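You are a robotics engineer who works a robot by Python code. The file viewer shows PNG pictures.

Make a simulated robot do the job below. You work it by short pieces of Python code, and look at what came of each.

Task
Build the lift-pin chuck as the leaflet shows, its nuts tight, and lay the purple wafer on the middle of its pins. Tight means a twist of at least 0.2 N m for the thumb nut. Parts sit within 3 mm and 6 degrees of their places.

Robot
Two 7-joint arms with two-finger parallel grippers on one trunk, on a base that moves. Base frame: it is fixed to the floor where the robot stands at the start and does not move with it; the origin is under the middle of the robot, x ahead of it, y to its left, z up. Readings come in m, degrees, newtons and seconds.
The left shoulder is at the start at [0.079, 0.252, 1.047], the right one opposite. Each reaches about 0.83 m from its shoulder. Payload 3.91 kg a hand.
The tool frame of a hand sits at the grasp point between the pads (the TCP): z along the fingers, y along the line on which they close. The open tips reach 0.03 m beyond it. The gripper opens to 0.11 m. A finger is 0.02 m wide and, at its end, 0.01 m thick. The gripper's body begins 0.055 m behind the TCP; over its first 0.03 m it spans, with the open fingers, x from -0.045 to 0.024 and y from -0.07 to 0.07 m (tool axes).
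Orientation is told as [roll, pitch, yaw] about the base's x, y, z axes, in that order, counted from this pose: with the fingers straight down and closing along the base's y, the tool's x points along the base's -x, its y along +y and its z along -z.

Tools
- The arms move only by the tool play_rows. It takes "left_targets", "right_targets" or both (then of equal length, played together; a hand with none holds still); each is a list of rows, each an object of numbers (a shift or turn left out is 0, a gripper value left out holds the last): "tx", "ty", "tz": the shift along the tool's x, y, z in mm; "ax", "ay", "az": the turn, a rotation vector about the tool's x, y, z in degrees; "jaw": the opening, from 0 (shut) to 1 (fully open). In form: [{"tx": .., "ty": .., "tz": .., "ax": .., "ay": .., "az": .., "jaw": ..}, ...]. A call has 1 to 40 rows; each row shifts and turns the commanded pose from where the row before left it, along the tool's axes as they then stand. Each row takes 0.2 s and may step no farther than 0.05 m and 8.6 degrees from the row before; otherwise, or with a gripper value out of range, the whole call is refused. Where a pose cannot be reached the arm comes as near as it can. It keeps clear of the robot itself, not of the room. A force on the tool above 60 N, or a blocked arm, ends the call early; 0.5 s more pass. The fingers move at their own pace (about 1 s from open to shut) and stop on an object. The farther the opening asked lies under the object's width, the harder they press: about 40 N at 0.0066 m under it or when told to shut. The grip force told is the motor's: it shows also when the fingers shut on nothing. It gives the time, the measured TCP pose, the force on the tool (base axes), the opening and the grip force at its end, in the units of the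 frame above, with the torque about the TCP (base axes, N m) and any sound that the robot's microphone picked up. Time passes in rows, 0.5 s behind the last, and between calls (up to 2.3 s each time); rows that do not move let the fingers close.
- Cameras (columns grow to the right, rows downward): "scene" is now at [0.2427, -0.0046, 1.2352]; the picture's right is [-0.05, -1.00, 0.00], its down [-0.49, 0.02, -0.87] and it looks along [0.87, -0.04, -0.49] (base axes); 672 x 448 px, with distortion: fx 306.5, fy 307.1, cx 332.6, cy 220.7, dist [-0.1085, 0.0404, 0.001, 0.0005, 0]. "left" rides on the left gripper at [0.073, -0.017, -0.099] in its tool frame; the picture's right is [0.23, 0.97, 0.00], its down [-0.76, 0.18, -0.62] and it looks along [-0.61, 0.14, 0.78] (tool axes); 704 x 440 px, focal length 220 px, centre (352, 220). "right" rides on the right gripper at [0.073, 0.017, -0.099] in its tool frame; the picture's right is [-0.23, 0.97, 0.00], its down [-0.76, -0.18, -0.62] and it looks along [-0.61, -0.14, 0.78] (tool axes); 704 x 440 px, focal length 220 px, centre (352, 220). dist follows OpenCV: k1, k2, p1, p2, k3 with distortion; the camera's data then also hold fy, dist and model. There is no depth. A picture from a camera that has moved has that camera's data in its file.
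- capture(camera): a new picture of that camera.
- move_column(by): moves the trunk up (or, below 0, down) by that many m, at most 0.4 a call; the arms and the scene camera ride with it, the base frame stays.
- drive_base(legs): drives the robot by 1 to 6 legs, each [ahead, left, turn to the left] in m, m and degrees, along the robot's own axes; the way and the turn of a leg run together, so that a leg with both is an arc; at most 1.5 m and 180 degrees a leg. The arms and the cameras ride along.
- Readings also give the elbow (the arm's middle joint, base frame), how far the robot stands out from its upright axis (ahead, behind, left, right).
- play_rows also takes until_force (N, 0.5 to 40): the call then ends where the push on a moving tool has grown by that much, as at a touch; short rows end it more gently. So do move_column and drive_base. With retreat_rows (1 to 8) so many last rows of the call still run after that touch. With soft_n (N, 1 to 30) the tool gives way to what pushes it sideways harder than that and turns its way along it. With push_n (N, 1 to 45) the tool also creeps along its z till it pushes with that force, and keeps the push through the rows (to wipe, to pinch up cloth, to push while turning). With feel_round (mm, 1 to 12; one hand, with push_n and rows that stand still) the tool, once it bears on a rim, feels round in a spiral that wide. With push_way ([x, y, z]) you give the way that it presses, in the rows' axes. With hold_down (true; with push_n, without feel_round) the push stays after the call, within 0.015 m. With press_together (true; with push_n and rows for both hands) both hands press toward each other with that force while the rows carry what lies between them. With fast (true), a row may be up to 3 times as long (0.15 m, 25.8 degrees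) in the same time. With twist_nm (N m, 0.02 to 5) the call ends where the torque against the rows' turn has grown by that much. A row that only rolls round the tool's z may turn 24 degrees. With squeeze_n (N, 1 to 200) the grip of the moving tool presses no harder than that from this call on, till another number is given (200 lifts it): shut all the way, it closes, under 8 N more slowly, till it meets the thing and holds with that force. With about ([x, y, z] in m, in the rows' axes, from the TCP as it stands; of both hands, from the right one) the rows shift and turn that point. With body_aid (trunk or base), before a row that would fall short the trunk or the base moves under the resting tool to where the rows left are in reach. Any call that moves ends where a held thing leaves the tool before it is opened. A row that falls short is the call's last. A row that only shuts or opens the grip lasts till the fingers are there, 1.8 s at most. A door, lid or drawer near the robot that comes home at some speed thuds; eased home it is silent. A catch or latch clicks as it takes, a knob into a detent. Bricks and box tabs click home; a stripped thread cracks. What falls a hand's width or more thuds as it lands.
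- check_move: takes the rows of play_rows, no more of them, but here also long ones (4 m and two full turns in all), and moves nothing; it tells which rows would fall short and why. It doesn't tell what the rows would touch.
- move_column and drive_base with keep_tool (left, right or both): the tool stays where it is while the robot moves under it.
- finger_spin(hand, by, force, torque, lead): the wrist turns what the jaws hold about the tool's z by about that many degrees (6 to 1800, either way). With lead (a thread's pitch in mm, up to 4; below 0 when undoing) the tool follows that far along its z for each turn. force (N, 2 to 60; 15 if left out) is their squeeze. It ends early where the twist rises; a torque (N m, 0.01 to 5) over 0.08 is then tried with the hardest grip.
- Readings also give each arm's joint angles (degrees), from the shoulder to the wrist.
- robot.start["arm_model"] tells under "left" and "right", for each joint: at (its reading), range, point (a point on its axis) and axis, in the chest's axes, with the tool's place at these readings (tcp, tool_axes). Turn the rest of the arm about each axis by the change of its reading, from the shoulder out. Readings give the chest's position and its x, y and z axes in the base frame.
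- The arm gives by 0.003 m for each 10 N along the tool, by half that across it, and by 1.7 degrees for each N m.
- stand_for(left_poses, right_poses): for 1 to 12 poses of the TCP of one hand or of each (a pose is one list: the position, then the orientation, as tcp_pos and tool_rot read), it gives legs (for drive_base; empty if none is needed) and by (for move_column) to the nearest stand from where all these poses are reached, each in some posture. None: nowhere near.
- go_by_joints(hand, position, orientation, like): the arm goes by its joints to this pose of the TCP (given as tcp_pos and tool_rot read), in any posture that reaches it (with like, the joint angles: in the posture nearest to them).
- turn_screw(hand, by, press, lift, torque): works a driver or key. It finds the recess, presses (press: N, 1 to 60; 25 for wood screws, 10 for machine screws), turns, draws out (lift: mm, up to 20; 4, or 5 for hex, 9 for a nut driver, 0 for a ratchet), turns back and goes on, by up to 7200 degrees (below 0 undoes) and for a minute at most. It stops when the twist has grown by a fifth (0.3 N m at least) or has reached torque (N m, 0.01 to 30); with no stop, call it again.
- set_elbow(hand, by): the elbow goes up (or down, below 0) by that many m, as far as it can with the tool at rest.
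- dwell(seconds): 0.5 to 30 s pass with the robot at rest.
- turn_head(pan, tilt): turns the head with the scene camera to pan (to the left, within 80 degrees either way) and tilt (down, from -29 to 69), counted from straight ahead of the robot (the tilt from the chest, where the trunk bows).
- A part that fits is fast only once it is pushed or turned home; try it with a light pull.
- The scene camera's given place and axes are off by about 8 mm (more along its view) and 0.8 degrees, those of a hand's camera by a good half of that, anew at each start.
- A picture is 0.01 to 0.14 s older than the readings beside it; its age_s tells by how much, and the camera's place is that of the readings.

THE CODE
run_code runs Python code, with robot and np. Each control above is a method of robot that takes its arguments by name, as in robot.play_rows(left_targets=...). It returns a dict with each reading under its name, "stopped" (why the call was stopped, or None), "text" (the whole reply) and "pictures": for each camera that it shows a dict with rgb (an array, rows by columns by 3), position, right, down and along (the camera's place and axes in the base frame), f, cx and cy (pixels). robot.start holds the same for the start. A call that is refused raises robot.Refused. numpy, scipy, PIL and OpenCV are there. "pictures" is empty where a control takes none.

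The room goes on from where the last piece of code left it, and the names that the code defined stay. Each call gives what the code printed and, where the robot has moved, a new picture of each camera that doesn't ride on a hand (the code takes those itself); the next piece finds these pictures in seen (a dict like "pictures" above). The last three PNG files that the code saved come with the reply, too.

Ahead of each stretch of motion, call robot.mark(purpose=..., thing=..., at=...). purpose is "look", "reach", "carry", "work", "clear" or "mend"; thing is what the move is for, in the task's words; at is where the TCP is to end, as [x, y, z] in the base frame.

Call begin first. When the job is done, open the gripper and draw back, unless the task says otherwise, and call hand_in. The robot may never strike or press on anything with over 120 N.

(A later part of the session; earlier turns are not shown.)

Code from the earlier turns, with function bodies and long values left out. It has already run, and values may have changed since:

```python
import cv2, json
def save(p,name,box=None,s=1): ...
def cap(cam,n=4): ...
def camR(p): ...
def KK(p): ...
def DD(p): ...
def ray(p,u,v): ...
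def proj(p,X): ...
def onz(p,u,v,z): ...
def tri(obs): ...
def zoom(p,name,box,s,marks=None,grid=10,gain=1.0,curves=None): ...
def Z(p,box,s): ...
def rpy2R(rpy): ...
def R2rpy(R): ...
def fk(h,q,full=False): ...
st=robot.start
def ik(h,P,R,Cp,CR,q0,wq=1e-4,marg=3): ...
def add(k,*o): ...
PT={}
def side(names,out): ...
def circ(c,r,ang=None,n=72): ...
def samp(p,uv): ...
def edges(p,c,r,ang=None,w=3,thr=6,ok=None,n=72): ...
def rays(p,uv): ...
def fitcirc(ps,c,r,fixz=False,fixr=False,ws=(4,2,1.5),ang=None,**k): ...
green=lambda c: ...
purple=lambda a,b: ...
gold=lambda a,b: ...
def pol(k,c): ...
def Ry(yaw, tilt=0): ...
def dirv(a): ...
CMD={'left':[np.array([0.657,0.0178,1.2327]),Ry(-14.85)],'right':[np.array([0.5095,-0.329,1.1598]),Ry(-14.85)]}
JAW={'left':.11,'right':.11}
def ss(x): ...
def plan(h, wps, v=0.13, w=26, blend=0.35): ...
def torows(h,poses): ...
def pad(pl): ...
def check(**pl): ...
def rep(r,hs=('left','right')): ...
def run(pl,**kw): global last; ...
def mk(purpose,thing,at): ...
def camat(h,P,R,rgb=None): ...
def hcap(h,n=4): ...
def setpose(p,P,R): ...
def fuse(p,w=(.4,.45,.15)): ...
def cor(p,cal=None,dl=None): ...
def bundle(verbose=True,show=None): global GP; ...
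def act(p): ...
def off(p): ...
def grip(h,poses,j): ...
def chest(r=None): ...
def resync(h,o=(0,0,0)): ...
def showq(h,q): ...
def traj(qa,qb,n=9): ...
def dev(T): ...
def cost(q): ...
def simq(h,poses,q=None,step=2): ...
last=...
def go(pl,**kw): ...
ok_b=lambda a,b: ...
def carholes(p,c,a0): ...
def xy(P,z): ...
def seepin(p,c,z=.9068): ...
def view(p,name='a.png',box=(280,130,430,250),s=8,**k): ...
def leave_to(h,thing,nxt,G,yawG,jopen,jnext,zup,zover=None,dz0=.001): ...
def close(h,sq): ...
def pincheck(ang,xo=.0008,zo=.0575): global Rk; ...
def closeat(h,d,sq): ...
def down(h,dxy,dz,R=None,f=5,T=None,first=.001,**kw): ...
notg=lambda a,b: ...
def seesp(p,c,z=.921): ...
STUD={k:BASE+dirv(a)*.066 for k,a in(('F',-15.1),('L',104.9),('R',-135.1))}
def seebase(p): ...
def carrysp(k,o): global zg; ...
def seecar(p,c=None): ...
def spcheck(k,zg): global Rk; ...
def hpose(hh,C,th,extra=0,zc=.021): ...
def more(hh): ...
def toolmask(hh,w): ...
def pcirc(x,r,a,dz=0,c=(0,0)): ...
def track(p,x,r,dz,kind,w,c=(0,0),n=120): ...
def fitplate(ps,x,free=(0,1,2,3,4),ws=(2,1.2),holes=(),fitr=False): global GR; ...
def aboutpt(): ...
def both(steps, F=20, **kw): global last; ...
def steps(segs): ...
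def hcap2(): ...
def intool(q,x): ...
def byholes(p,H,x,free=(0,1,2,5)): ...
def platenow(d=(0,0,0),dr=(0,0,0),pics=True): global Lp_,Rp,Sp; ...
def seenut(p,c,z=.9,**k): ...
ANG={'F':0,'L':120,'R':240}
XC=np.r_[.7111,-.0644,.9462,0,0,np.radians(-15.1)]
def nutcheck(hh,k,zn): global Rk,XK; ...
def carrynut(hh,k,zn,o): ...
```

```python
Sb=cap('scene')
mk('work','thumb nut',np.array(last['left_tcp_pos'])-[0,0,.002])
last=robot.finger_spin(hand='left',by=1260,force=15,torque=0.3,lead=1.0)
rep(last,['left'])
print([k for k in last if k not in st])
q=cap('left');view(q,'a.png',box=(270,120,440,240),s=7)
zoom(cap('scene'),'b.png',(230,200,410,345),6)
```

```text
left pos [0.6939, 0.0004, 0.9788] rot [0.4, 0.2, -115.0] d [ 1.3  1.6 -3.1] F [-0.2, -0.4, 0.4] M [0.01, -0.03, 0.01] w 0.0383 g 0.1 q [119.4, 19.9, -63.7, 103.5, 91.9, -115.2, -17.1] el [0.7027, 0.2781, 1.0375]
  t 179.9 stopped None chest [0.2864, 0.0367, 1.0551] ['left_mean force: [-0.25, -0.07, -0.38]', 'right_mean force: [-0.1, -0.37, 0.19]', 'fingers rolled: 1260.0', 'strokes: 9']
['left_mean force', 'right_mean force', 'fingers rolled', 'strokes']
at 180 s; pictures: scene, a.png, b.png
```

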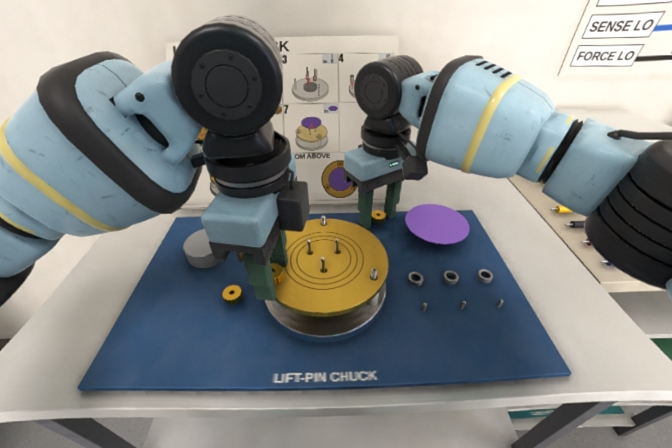

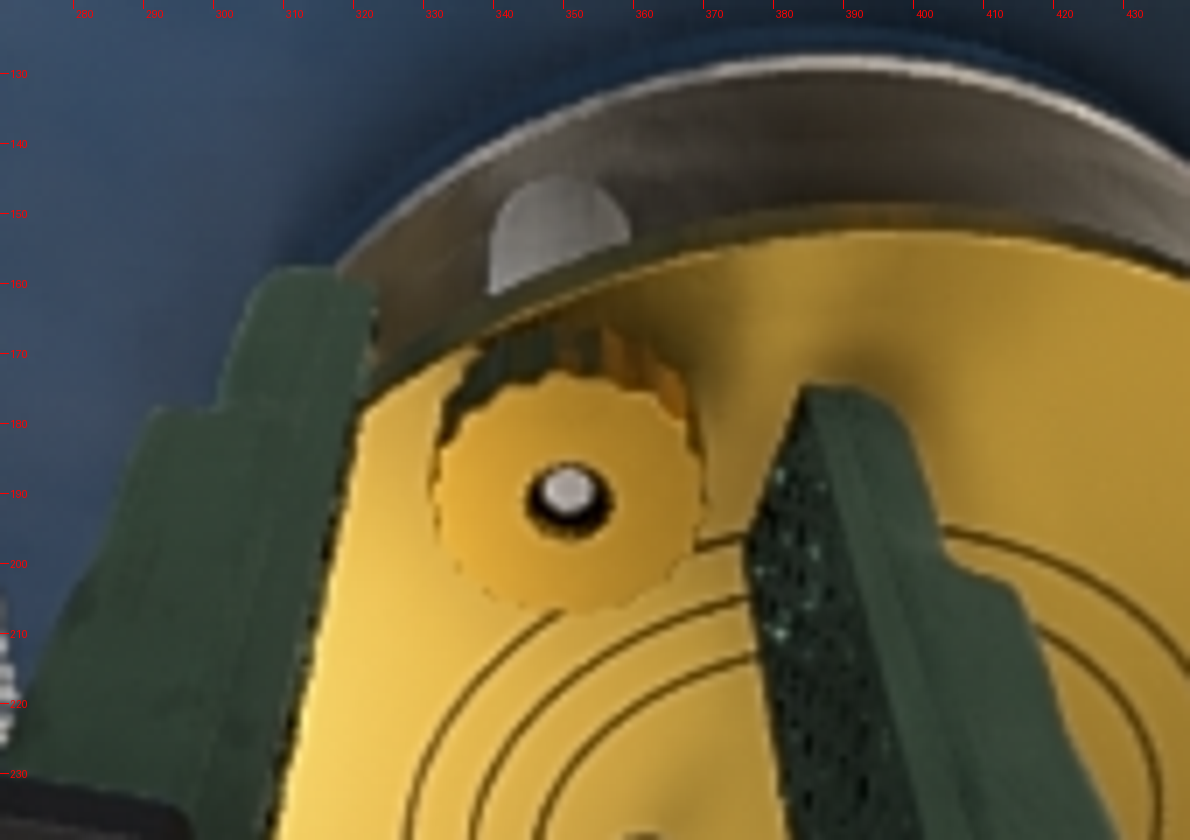

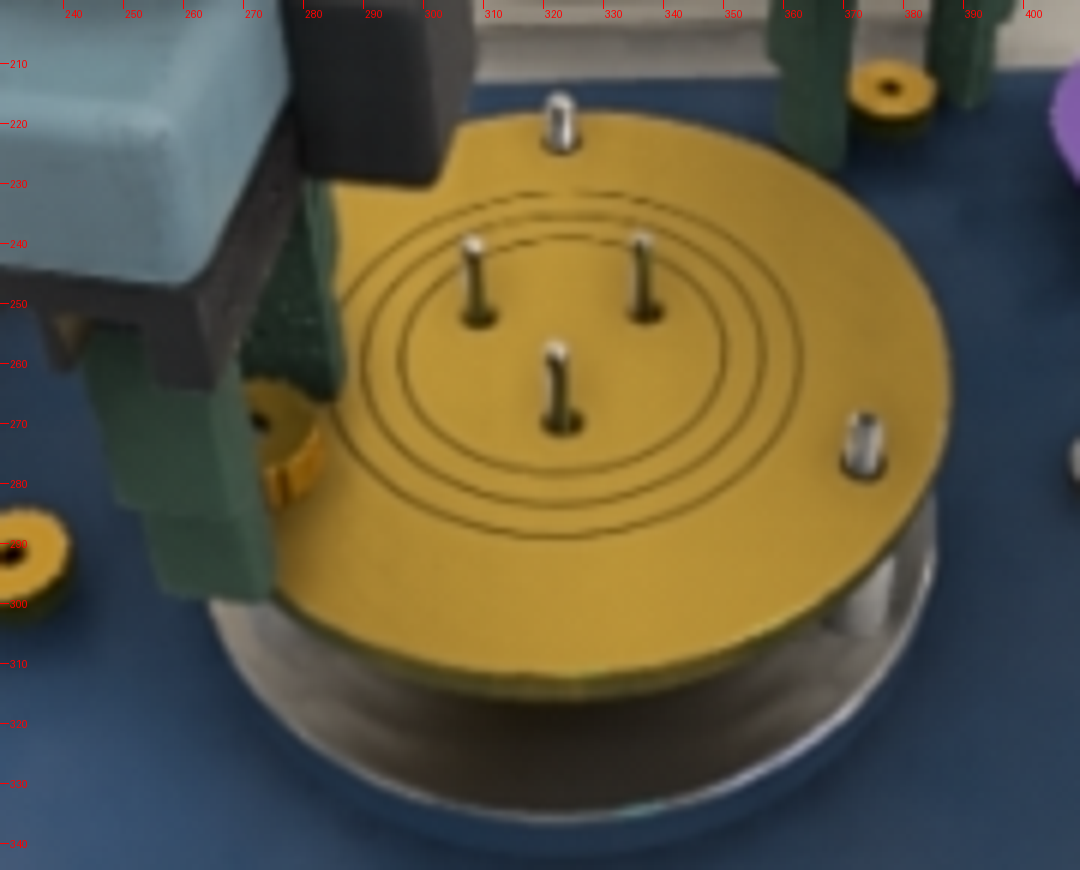

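```python
def nutnow(hh,k,zt,name='a.png'):
    global Rk,XK
    Rk=fuse(hcap(hh),(0,.7,.3));Rk['mask']=toolmask(hh,last[hh+'_gripper_width']);Pa,Ra=act(Rk)
    cv2.fillConvexPoly(Rk['mask'],cv2.convexHull(proj(cor(Rk),np.r_[circ(xy(STUD[k],zt),.015),circ(xy(STUD[k],zt-.009),.015)]).astype(np.int32)),1)
    p=cor(Rk);XK=x=fitplate([p],XC,free=(0,1,2),ws=(3,2,1.2));s=pcirc(x,.066,np.array([ANG[k]]))[0]
    n2=fitcirc([p],xy(s,zt),.0038,fixz=True,ws=(2,1.5),ok=lambda a,b:b[0]>b[2]*1.6 and a[0]<b[0]);c=n2[0][:3]
    o=p['position'];d=c-o;t=(s-o)[:2]@d[:2]/(d[:2]@d[:2])
    print('nut',n2,'top over plate',((o+t*d)[2]-x[2])*1e3,'stud-tcp',(s-Pa-Ra[:,2]*.024)[:2]*1e3,'tips over plate',(Pa[2]-.0297-x[2])*1e3)
    view(p,name,box=(295,135,410,230),s=8,curves=[proj(p,circ(c,r,n=36)) for r in(.0038,.0122)]+[proj(p,circ(s+[0,0,.0113],.0025,n=24))])
    return s-Pa-Ra[:,2]*.024
e=nutnow('left','L',.9598)
```

```text
left cam-cmd [ 0.9  0.5 -3.3] [-0.14 -0.59  0.05] meas-cmd [ 1.3  1.6 -3.1] [ 0.01 -0.45 -0.  ]
plate [ 0.7101 -0.0647  0.9466] [  0.    0.  -15.1] [24, 31, 39, 40] 0.1 
nut (array([ 0.6933, -0.0014,  0.9598,  0.0038]), [59], 0.08) top over plate 13.948228827315944 stud-tcp [-0.8663 -1.0045] tips over plate 2.4519546408309223
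at 180 s; pictures: a.png
```

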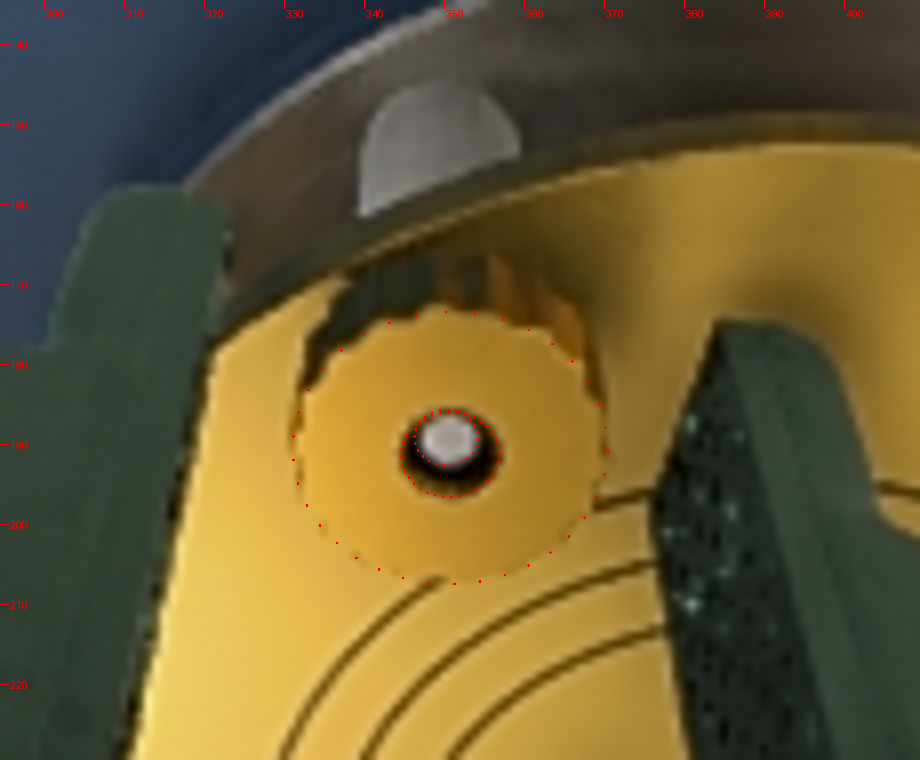

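```python
CMD['left']=[Rk['tcp'][0].copy(),Ry(-115)]
go({'left':plan('left',[dict(P=CMD['left'][0]+[-.0007,-.0008,.0022],T=.4)])},squeeze_n=200)
last=robot.finger_spin(hand='left',by=900,force=15,torque=0.3,lead=1.0)
rep(last,['left'])
e=nutnow('left','L',.9588)
zoom(cap('scene'),'b.png',(230,200,410,345),6)
```

```text
2 rows: every row is in reach
left pos [0.6949, -0.0024, 0.9811] rot [0.4, 0.2, -115.0] d [ 1.8 -1.7  0.2] F [-0.1, -0.1, 0.3] M [0.0, -0.01, 0.01] w 0.0383 g 0.0 q [122.2, 20.8, -67.0, 103.1, 93.9, -112.3, -17.3] el [0.7028, 0.284, 1.0516]
  t 180.7 stopped None chest [0.2863, 0.0367, 1.0556] ["left joints allow a turn about the tool's z of: [150.0, -190.0]"]
left pos [0.6941, -0.001, 0.9812] rot [0.1, 0.2, -91.4] d [ 1.  -0.3  0.3] F [-0.1, -0.9, -0.2] M [0.01, -0.04, -0.01] w 0.0384 g 0.0 q [118.8, 19.3, -62.8, 103.1, 91.6, -116.3, 6.6] el [0.7015, 0.279, 1.0313]
  t 204.4 stopped the twist at the wrist rose to the torque asked for chest [0.2862, 0.0368, 1.0556] ['left_mean force: [-0.02, -0.06, -0.13]', 'right_mean force: [0.01, 0.07, -0.23]', 'fingers rolled: 210.0', 'strokes: 5', 'stopped: the twist at the wrist rose to the torque asked for']
left cam-cmd [ 0.6  0.  -1.4] [ 0.18 -0.41 23.64] meas-cmd [ 1.  -0.3  0.3] [ 0.17 -0.14 23.6 ]
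plate [ 0.7109 -0.0654  0.9467] [  0.    0.  -15.1] [34, 21, 6, 38] 0.11 
nut (array([ 0.6942, -0.0024,  0.9588,  0.0039]), [67], 0.14) top over plate 13.487411358349632 stud-tcp [-0.1735 -0.8454] tips over plate 4.318424414026079
at 204 s; pictures: scene, a.png, b.png
```

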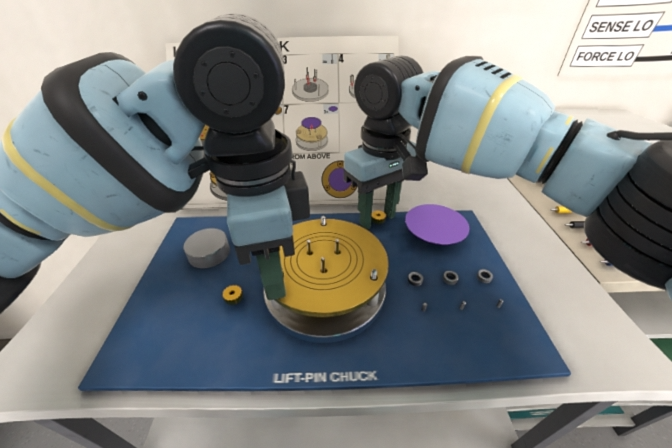

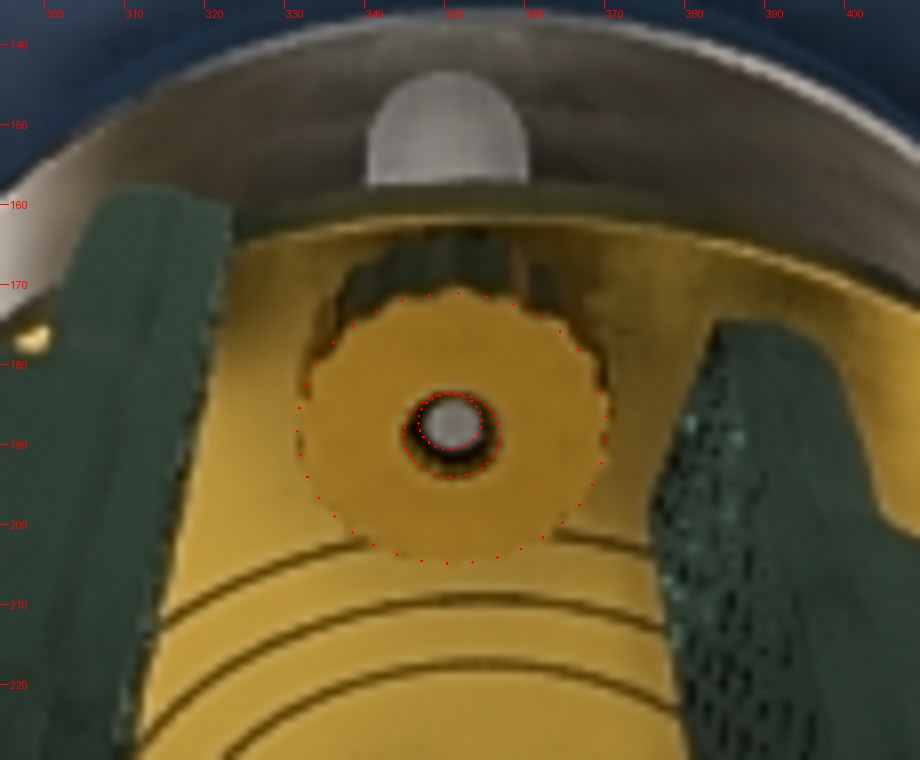

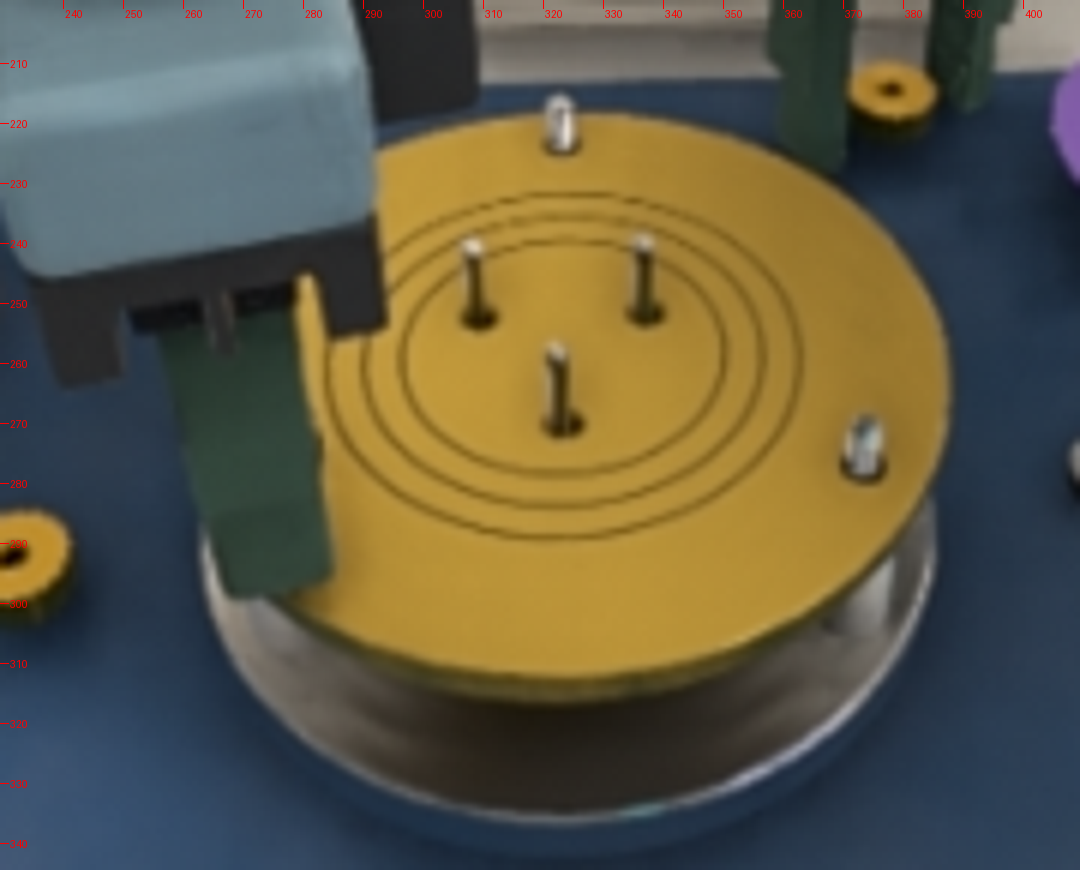

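```python
CMD['left']=[Rk['tcp'][0].copy(),Ry(-91.4)]
P=CMD['left'][0];LPK=np.array([.66,.16,1.03]);mk('clear','thumb nut',LPK)
go({'left':plan('left',[dict(P=xy(P,1.02),T=.8),dict(P=LPK,R=Ry(-80,28),T=1.4,blend=.35)])})
mk('reach','thumb nut',CMD['right'][0])
closeat('right',np.array([.0003,-.0003,.0012]),20)
q=fuse(hcap('right'));zn=act(q)[0][2]-.9;print(zn)
def carrynut(hh,k,zn,o):
    P=CMD[hh][0];T=xy(STUD[k],.9575+.005+.014+zn)+o
    assert .021<last[hh+'_gripper_width']<.026
    mk('carry','thumb nut',T-[0,0,.013]);d=np.linalg.norm((T-P)[:2])
    go({hh:plan(hh,[dict(P=xy(P,1.018),T=1.0),dict(P=xy(T,1.018),T=max(1.3,d/.13),blend=.35),dict(P=T,T=.6,blend=.4)])})
    return nutcheck(hh,k,zn)
e=carrynut('right','F',zn,[-.0003,-.0004,0])
```

```text
10 rows: every row is in reach
left pos [0.658, 0.1618, 1.0298] rot [0.2, -27.7, -79.8] d [-2.   1.8 -0.2] F [0.0, -0.5, -0.9] M [0.0, -0.04, 0.05] w 0.0384 g 0.1 q [124.1, 66.4, -57.3, 132.2, 111.1, -86.3, 5.8] el [0.5963, 0.523, 1.0627]
  t 206.9 stopped None chest [0.2864, 0.0367, 1.0548] ["left joints allow a turn about the tool's z of: [180.0, -170.0]"]
right pos [0.8253, -0.1895, 0.9213] rot [-0.1, -0.1, 15.2] d [-0.5  0.2  0.4] F [-0.3, -0.3, -0.1] M [-0.04, -0.02, -0.01] w 0.0237 g 18.1 q [127.6, 10.3, -85.0, 56.9, 90.3, -97.1, 16.8] el [0.5514, -0.3231, 1.0732]
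  t 208.2 stopped None chest [0.2864, 0.0367, 1.0548] ["right joints allow a turn about the tool's z of: [150.0, -180.0]"]
right cam-cmd [0.7 0.7 0.4] [-0.09 -0.06  0.05] meas-cmd [-0.5  0.2  0.4] [-0.07 -0.12  0.2 ]
0.021137446751977373
12 rows: every row is in reach
right pos [0.7753, -0.0801, 0.9983] rot [-0.1, 0.0, 15.2] d [0.8 2.  0.7] F [0.1, -0.4, -1.2] M [0.0, -0.02, 0.02] w 0.0237 g 18.4 q [134.4, 3.7, -81.2, 66.1, 96.4, -103.1, 33.9] el [0.5585, -0.2878, 1.1141]
  t 210.9 stopped None chest [0.2863, 0.0367, 1.0556] ["right joints allow a turn about the tool's z of: [140.0, -200.0]"]
right cam-cmd [ 0.1 -0.1  1.1] [-0.18 -0.01  0.1 ] meas-cmd [0.8 2.  0.7] [-0.1  -0.03  0.2 ]
plate [ 0.7118 -0.0642  0.9457] [  0.    0.  -15.1] [99, 89, 84, 52] 0.1 
nut (array([ 0.7749, -0.0813,  0.977 ,  0.012 ]), [60], 0.17) (array([ 0.7748, -0.0814,  0.977 ,  0.0036]), [72], 0.07) [ 0.2 -0.1 21.1]
stud-nut [ 0.7128 -0.0066] stud-axis [ 0.5985 -0.1562] gap 4.937554833756996
at 211 s; pictures: scene, a.png
```

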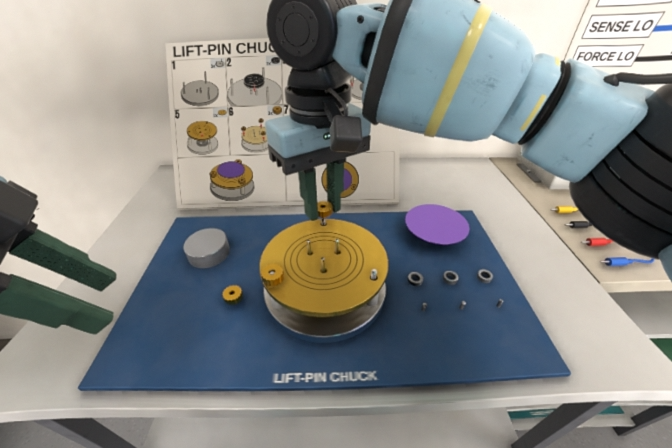

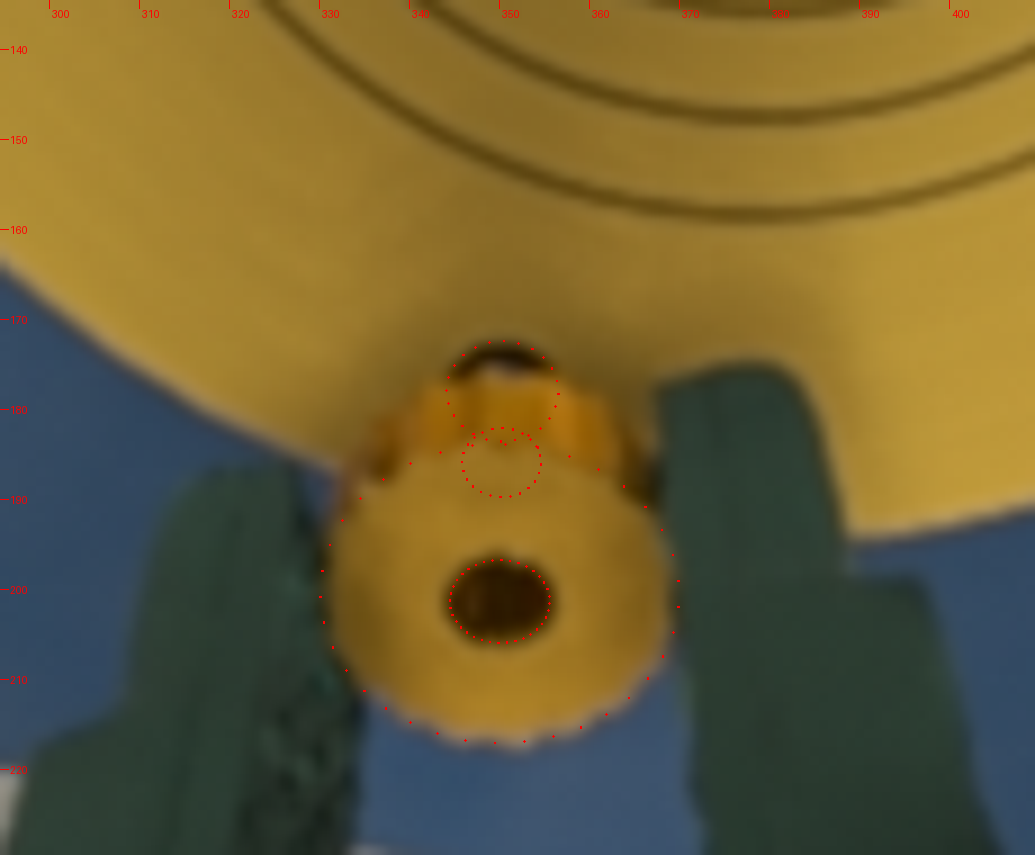

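```python
d=down('right',(.0006,-.0001),.0175,f=4,first=.002,T=1.4,squeeze_n=200)
e=nutcheck('right','F',zn)
top=act(Rk)[0][2]-zn-XK[2];print('top over plate',top)
if top<.0195 and np.linalg.norm(e[:2])<.0012:
    mk('work','thumb nut',np.array(last['right_tcp_pos'])-[0,0,.004])
    last=robot.finger_spin(hand='right',by=1800,force=15,torque=0.3,lead=1.0)
    rep(last,['right'])
    CMD['right']=[np.array(last['right_tcp_pos']),Ry(last['right_tool_rot'][2])]
    e=nutnow('right','F',.9595,'b.png')
zoom(cap('scene'),'c.png',(230,190,410,345),6)
```

```text
9 rows: every row is in reach
right pos [0.7756, -0.082, 0.9861] rot [-0.1, -0.1, 15.2] d [0.5 0.2 6. ] F [-0.9, -0.2, 0.9] M [0.01, 0.0, 0.0] w 0.0238 g 38.8 q [133.1, 4.0, -81.5, 67.0, 95.5, -102.2, 34.2] el [0.5562, -0.2895, 1.1078]
  t 213.0 stopped stopped in row 8 (right hand): the force on the tool changed by as much as was asked; the commanded pose now lies on the row's line, as far along as the tool got chest [0.2862, 0.0367, 1.0556] ["right joints allow a turn about the tool's z of: [140.0, -200.0]", "stopped in row 8 (right hand): the force on the tool changed by as much as was asked; the commanded pose now lies on the row's line, as far along as the tool got"]
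went down 12.2
right cam-cmd [ 0.6 -0.9 -0.5] [-0.22 -0.06  0.06] meas-cmd [0.5 0.2 0.4] [-0.07 -0.12  0.2 ]
plate [ 0.7116 -0.0654  0.9461] [  0.    0.  -15.1] [95, 86, 82, 50] 0.1 
nut (array([ 0.7755, -0.0824,  0.9647,  0.012 ]), [66], 0.21) (array([ 0.7753, -0.0824,  0.9647,  0.0035]), [72], 0.07) [ 0.2 -0.1 21.1]
stud-nut [ 0.0114 -0.1561] stud-axis [-0.1811 -0.3234] gap -7.755437649806041
top over plate 0.01854456235019397
right pos [0.7743, -0.0808, 0.9794] rot [-0.5, 0.1, -105.9] d [-0.8  1.4 -6.3] F [-0.3, 0.2, 0.0] M [0.03, 0.04, -0.02] w 0.0374 g 0.1 q [120.8, 0.3, -61.3, 67.2, 76.2, -115.3, 154.4] el [0.5667, -0.2731, 1.0442]
  t 270.1 stopped None chest [0.2864, 0.0376, 1.0572] ['left_mean force: [0.07, -0.18, -0.24]', 'right_mean force: [0.2, -0.13, 0.17]', 'fingers rolled: 1380.0', 'strokes: 9']
right cam-cmd [-0.  -0.1  2.2] [ 0.35  0.48 -0.18] meas-cmd [0. 0. 0.] [0.23 0.45 0.  ]
plate [ 0.7096 -0.0648  0.9458] [  0.    0.  -15.1] [75, 75, 76, 75] 0.1 
nut (array([ 0.7744, -0.0809,  0.9595,  0.0032]), [72], 0.08) top over plate 11.334666061426969 stud-tcp [-0.8182 -1.324 ] tips over plate 4.541134893330634
at 270 s; pictures: scene, a.png, b.png, c.png
```

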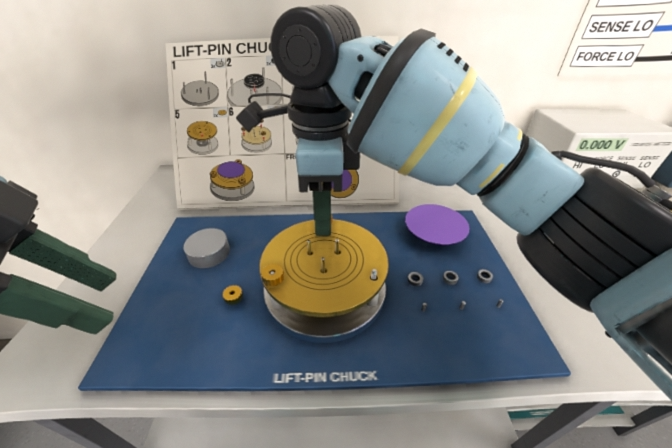

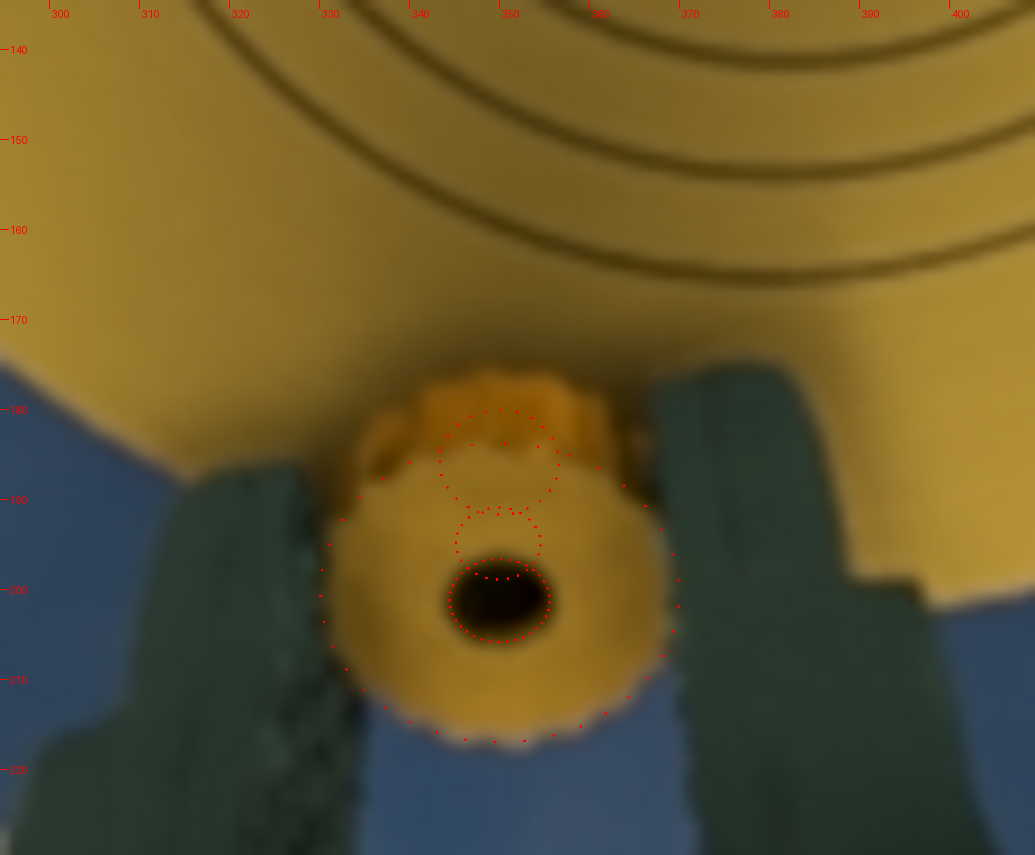

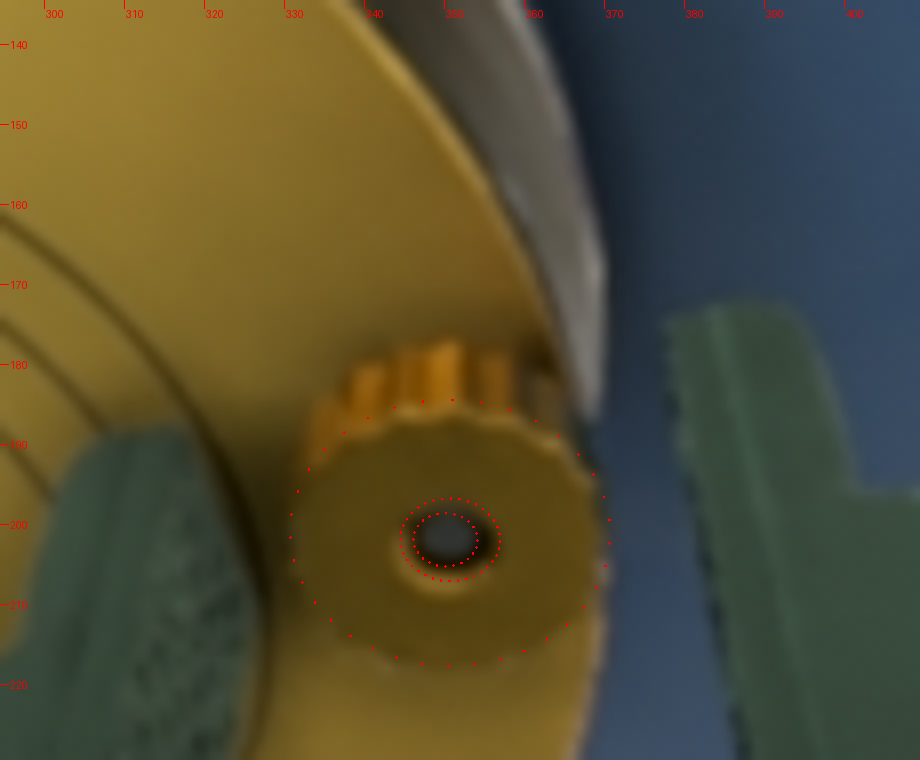

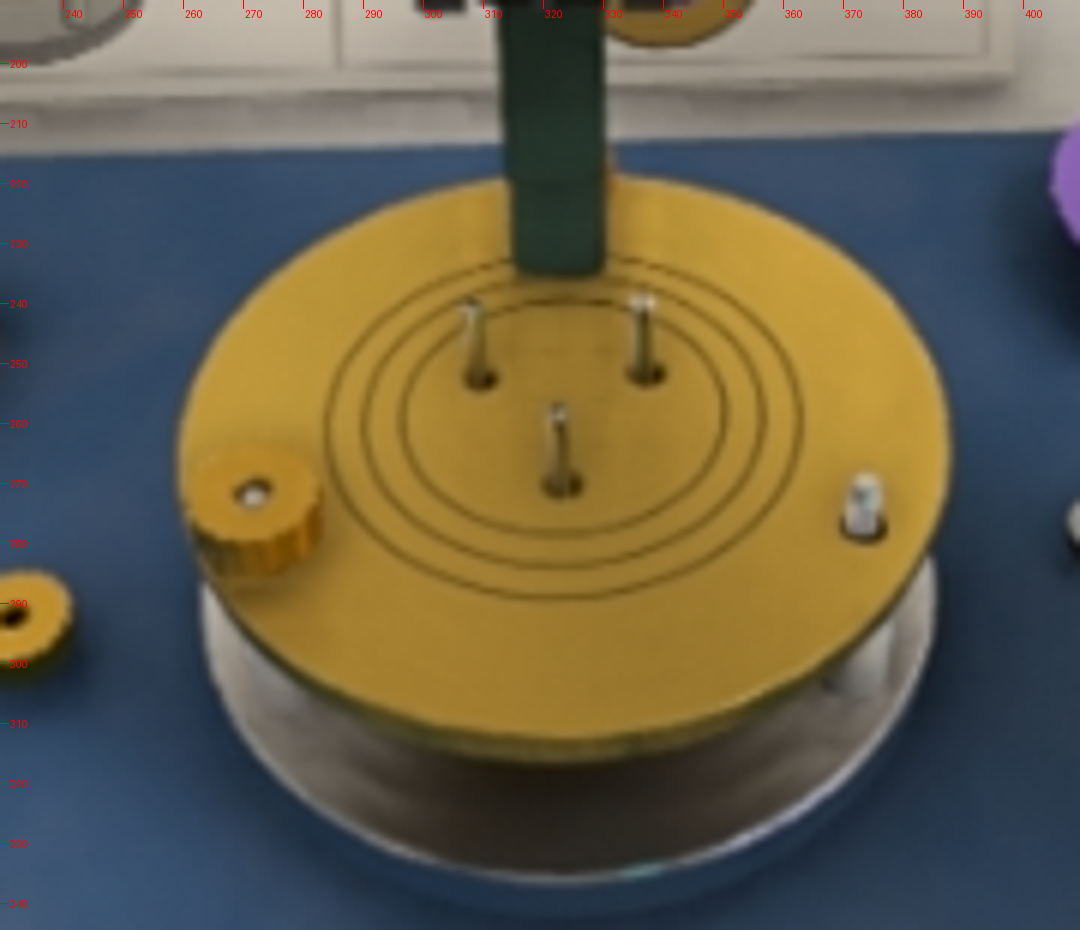

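```python
last=robot.finger_spin(hand='right',by=720,force=15,torque=0.3,lead=1.0)
rep(last,['right'])
CMD['right']=[np.array(last['right_tcp_pos']),Ry(last['right_tool_rot'][2])]
e=nutnow('right','F',.9595,'a.png')
zoom(cap('scene'),'b.png',(230,190,410,345),6)
```

```text
right pos [0.7742, -0.0806, 0.9789] rot [0.1, 0.1, 13.3] d [-0.1  0.2 -0.5] F [-0.8, 0.6, -0.5] M [-0.04, -0.01, 0.01] w 0.037 g 0.1 q [120.1, -0.1, -60.1, 67.6, 74.5, -116.1, 34.9] el [0.5668, -0.2673, 1.0411]
  t 294.5 stopped the twist at the wrist rose to the torque asked for chest [0.2864, 0.0376, 1.0572] ['left_mean force: [0.08, 0.25, 0.29]', 'right_mean force: [0.39, -0.2, 0.21]', 'fingers rolled: 114.0', 'strokes: 4', 'stopped: the twist at the wrist rose to the torque asked for']
right cam-cmd [ 1.6 -1.7  2.7] [-0.22  0.06 -0.04] meas-cmd [0. 0. 0.] [ 0.07  0.12 -0.  ]
plate [ 0.7117 -0.064   0.9453] [  0.    0.  -15.1] [95, 87, 75, 48] 0.1 
nut (array([ 0.7756, -0.081 ,  0.9595,  0.0036]), [58], 0.06) top over plate 14.516192092038803 stud-tcp [ 0.7352 -0.066 ] tips over plate 4.677111094558595
at 295 s; pictures: scene, a.png, b.png
```

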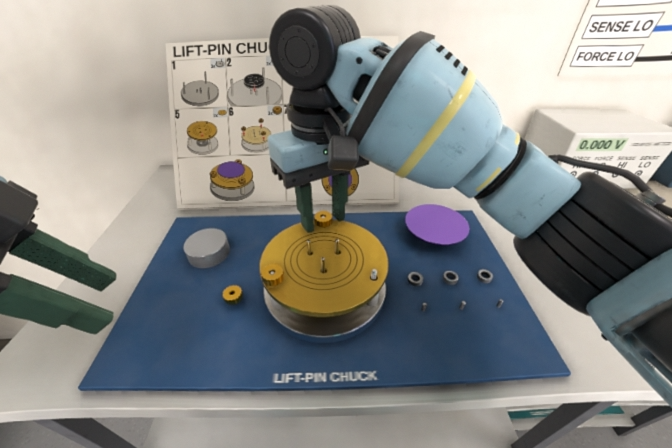

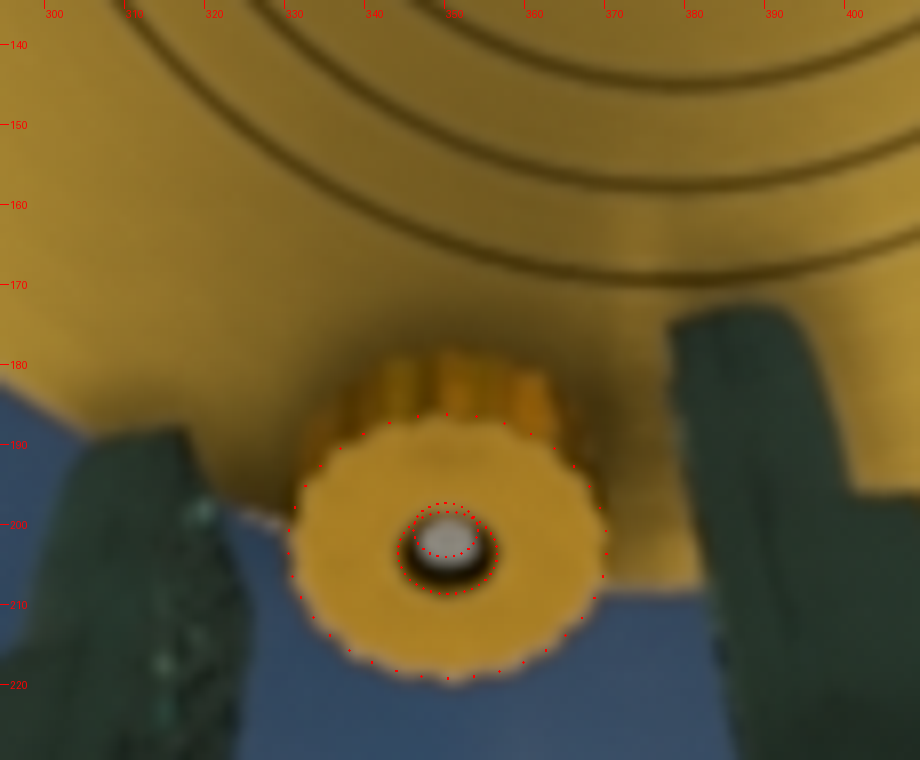

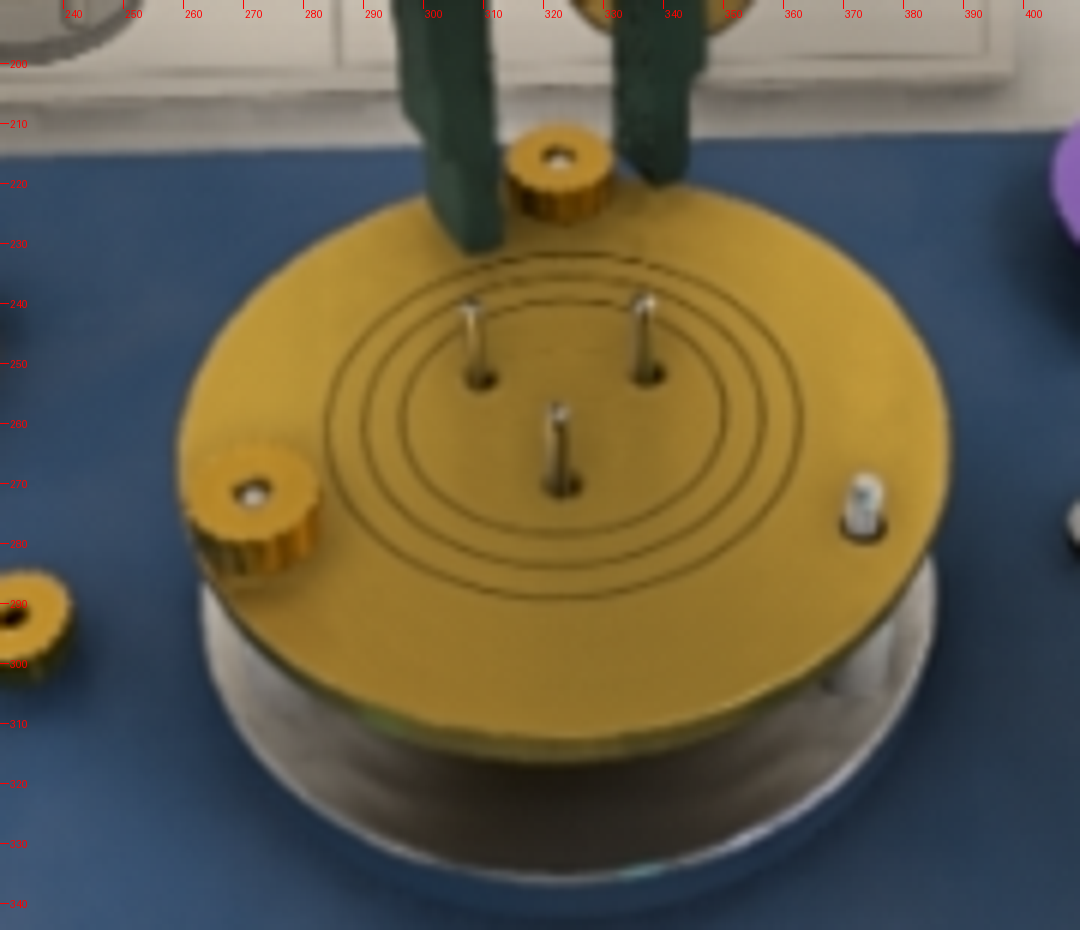

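```python
CMD['right']=[Rk['tcp'][0].copy(),Ry(13.3)];JAW['right']=.037;JAW['left']=.0384
P=CMD['right'][0];GB=xy(PT['nutB'],.9213)-[-.0008,.001,-.0004]
mk('reach','thumb nut',GB)
go(dict(right=plan('right',[dict(P=xy(P,1.015),T=.8),dict(P=[.762,-.33,1.0],R=Ry(45),jaw=.11,T=1.9,blend=.3)]),left=plan('left',[dict(T=.4),dict(P=xy(GB,.985),R=Ry(-100),jaw=.042,T=1.5,blend=0),dict(P=GB,T=1.1,blend=.25)])))
q=fuse(hcap('left'));p=cor(q);x=seenut(p,PT['nutB']);rel=x[0][:3]-act(q)[0];print(x,'rel',rel*1e3,intool(q,x[0]))
view(p,'a.png',s=6,curves=[proj(p,circ(x[0][:3],r,n=36)) for r in(x[0][3],.003)])
R21=fuse(hcap('right'));zoom(R21,'b.png',(300,100,620,290),4)
```

```text
14 rows: every row is in reach
right pos [0.7616, -0.3301, 0.9999] rot [-0.1, 0.2, 45.3] d [-0.4 -0.1 -0.1] F [0.6, -0.3, -0.6] M [0.04, 0.0, -0.03] w 0.1086 g 0.0 q [134.9, 31.7, -83.4, 70.8, 95.2, -105.2, -19.6] el [0.4834, -0.4327, 1.108]
left pos [0.7282, 0.0569, 0.9222] rot [-0.1, 0.4, -99.6] d [-1.1  3.1  0.5] F [-0.4, 0.1, -0.1] M [0.02, -0.03, 0.02] w 0.0414 g 0.0 q [128.5, 34.1, -84.5, 107.2, 96.6, -97.1, -11.1] el [0.6912, 0.3584, 1.0718]
  t 297.6 stopped None chest [0.2873, 0.0378, 1.0537] ["left joints allow a turn about the tool's z of: [160.0, -180.0]", "right joints allow a turn about the tool's z of: [190.0, -150.0]"]
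left cam-cmd [-1.9  1.8  0.1] [ 0.36 -0.14  0.48] meas-cmd [-1.1  3.1  0.5] [0.41 0.03 0.4 ]
(array([0.7287, 0.0548, 0.9   , 0.0121]), [72], 0.15) rel [  0.2217  -0.6559 -21.9456] [-0.7  0.3 21.9]
right cam-cmd [ 2.2  1.1 -0.3] [-0.12  0.03 -0.04] meas-cmd [-0.4 -0.1 -0.1] [-0.21  0.07  0.3 ]
at 298 s; pictures: scene, a.png, b.png
```

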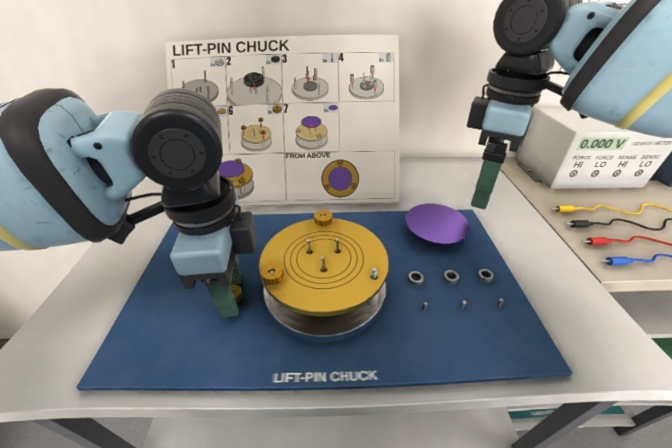

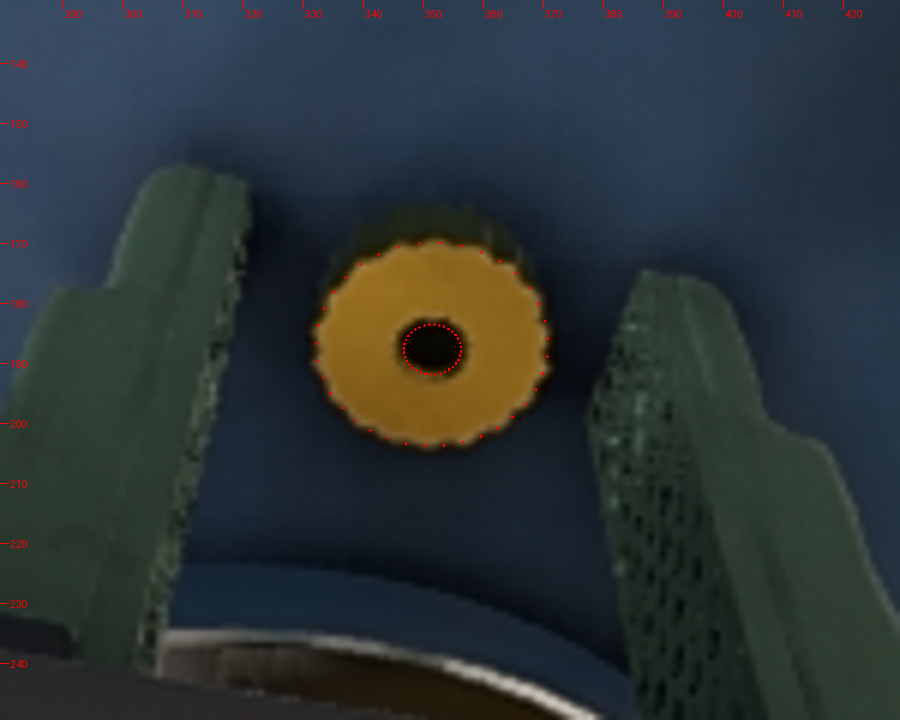

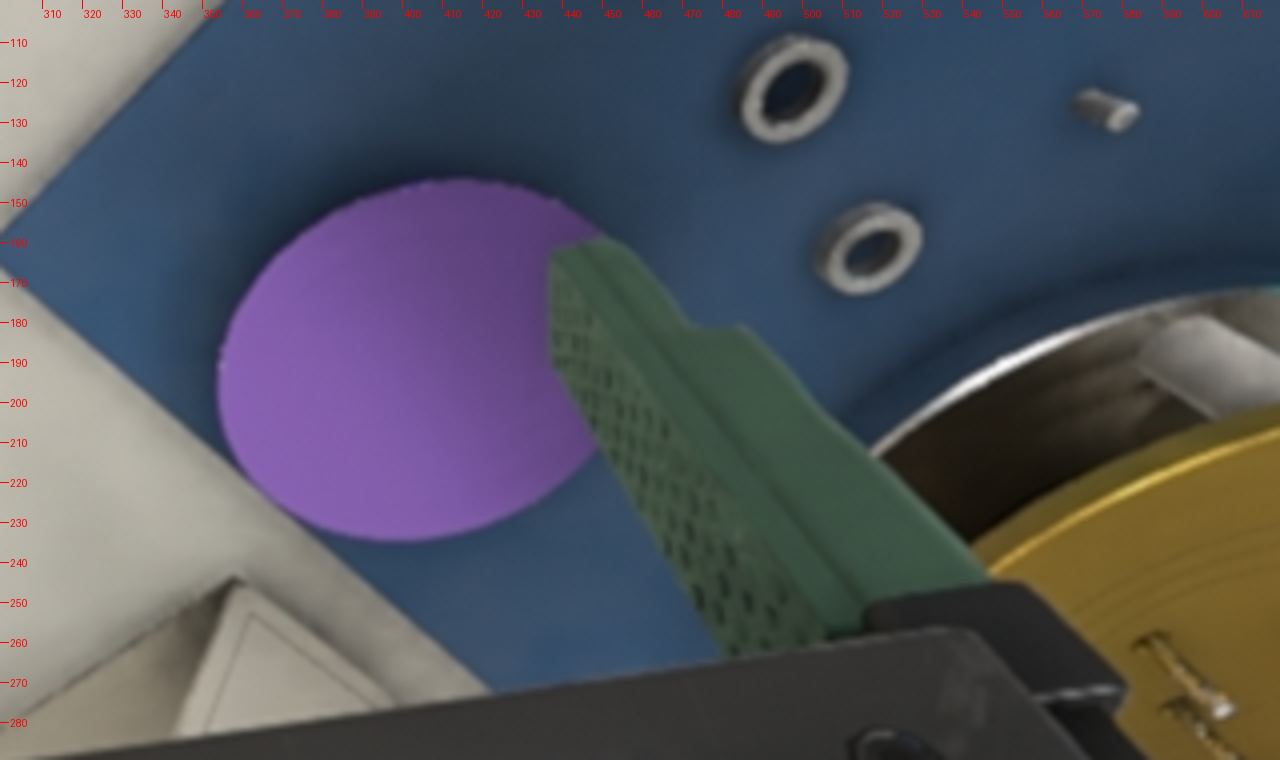

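```python
close('left',20);zn=.0219
e=carrynut('left','R',zn,[-.0003,-.0012,0])
```

```text
left pos [0.729, 0.0557, 0.9224] rot [-0.1, 0.4, -99.6] d [-0.3  1.9  0.7] F [-0.4, -0.7, 0.5] M [0.02, 0.01, 0.01] w 0.0237 g 18.1 q [128.5, 34.0, -84.5, 107.2, 96.6, -97.1, -11.1] el [0.6912, 0.3584, 1.0718]
  t 299.2 stopped None chest [0.2874, 0.0377, 1.0537] ['left_mean force: [-0.1, 0.08, 0.05]', 'right_mean force: [-0.04, 0.2, -0.13]', "left joints allow a turn about the tool's z of: [160.0, -180.0]"]
12 rows: every row is in reach
left pos [0.6623, -0.1119, 0.9971] rot [-0.1, 0.4, -99.6] d [-1.7  0.4 -1.3] F [0.8, 0.3, 0.1] M [-0.06, 0.02, -0.03] w 0.0237 g 18.8 q [139.7, 4.7, -85.5, 86.3, 106.2, -97.1, -1.6] el [0.6767, 0.1934, 1.1445]
  t 301.9 stopped None chest [0.288, 0.0376, 1.0564] ["left joints allow a turn about the tool's z of: [170.0, -190.0]"]
left cam-cmd [-2.1  0.6 -1.2] [ 0.48 -0.15  0.49] meas-cmd [-1.7  0.4 -1.3] [0.41 0.03 0.4 ]
plate [ 0.7111 -0.0655  0.9464] [  0.    0.  -15.1] [120, 120, 102, 56] 0.1 
nut (array([ 0.6629, -0.1127,  0.9757,  0.012 ]), [63], 0.22) (array([ 0.6628, -0.1126,  0.9757,  0.0036]), [72], 0.2) [-0.7  0.  21.9]
stud-nut [1.5368 0.4759] stud-axis [ 1.4258 -0.2408] gap 3.024301223927028
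at 302 s; pictures: scene, a.png
```

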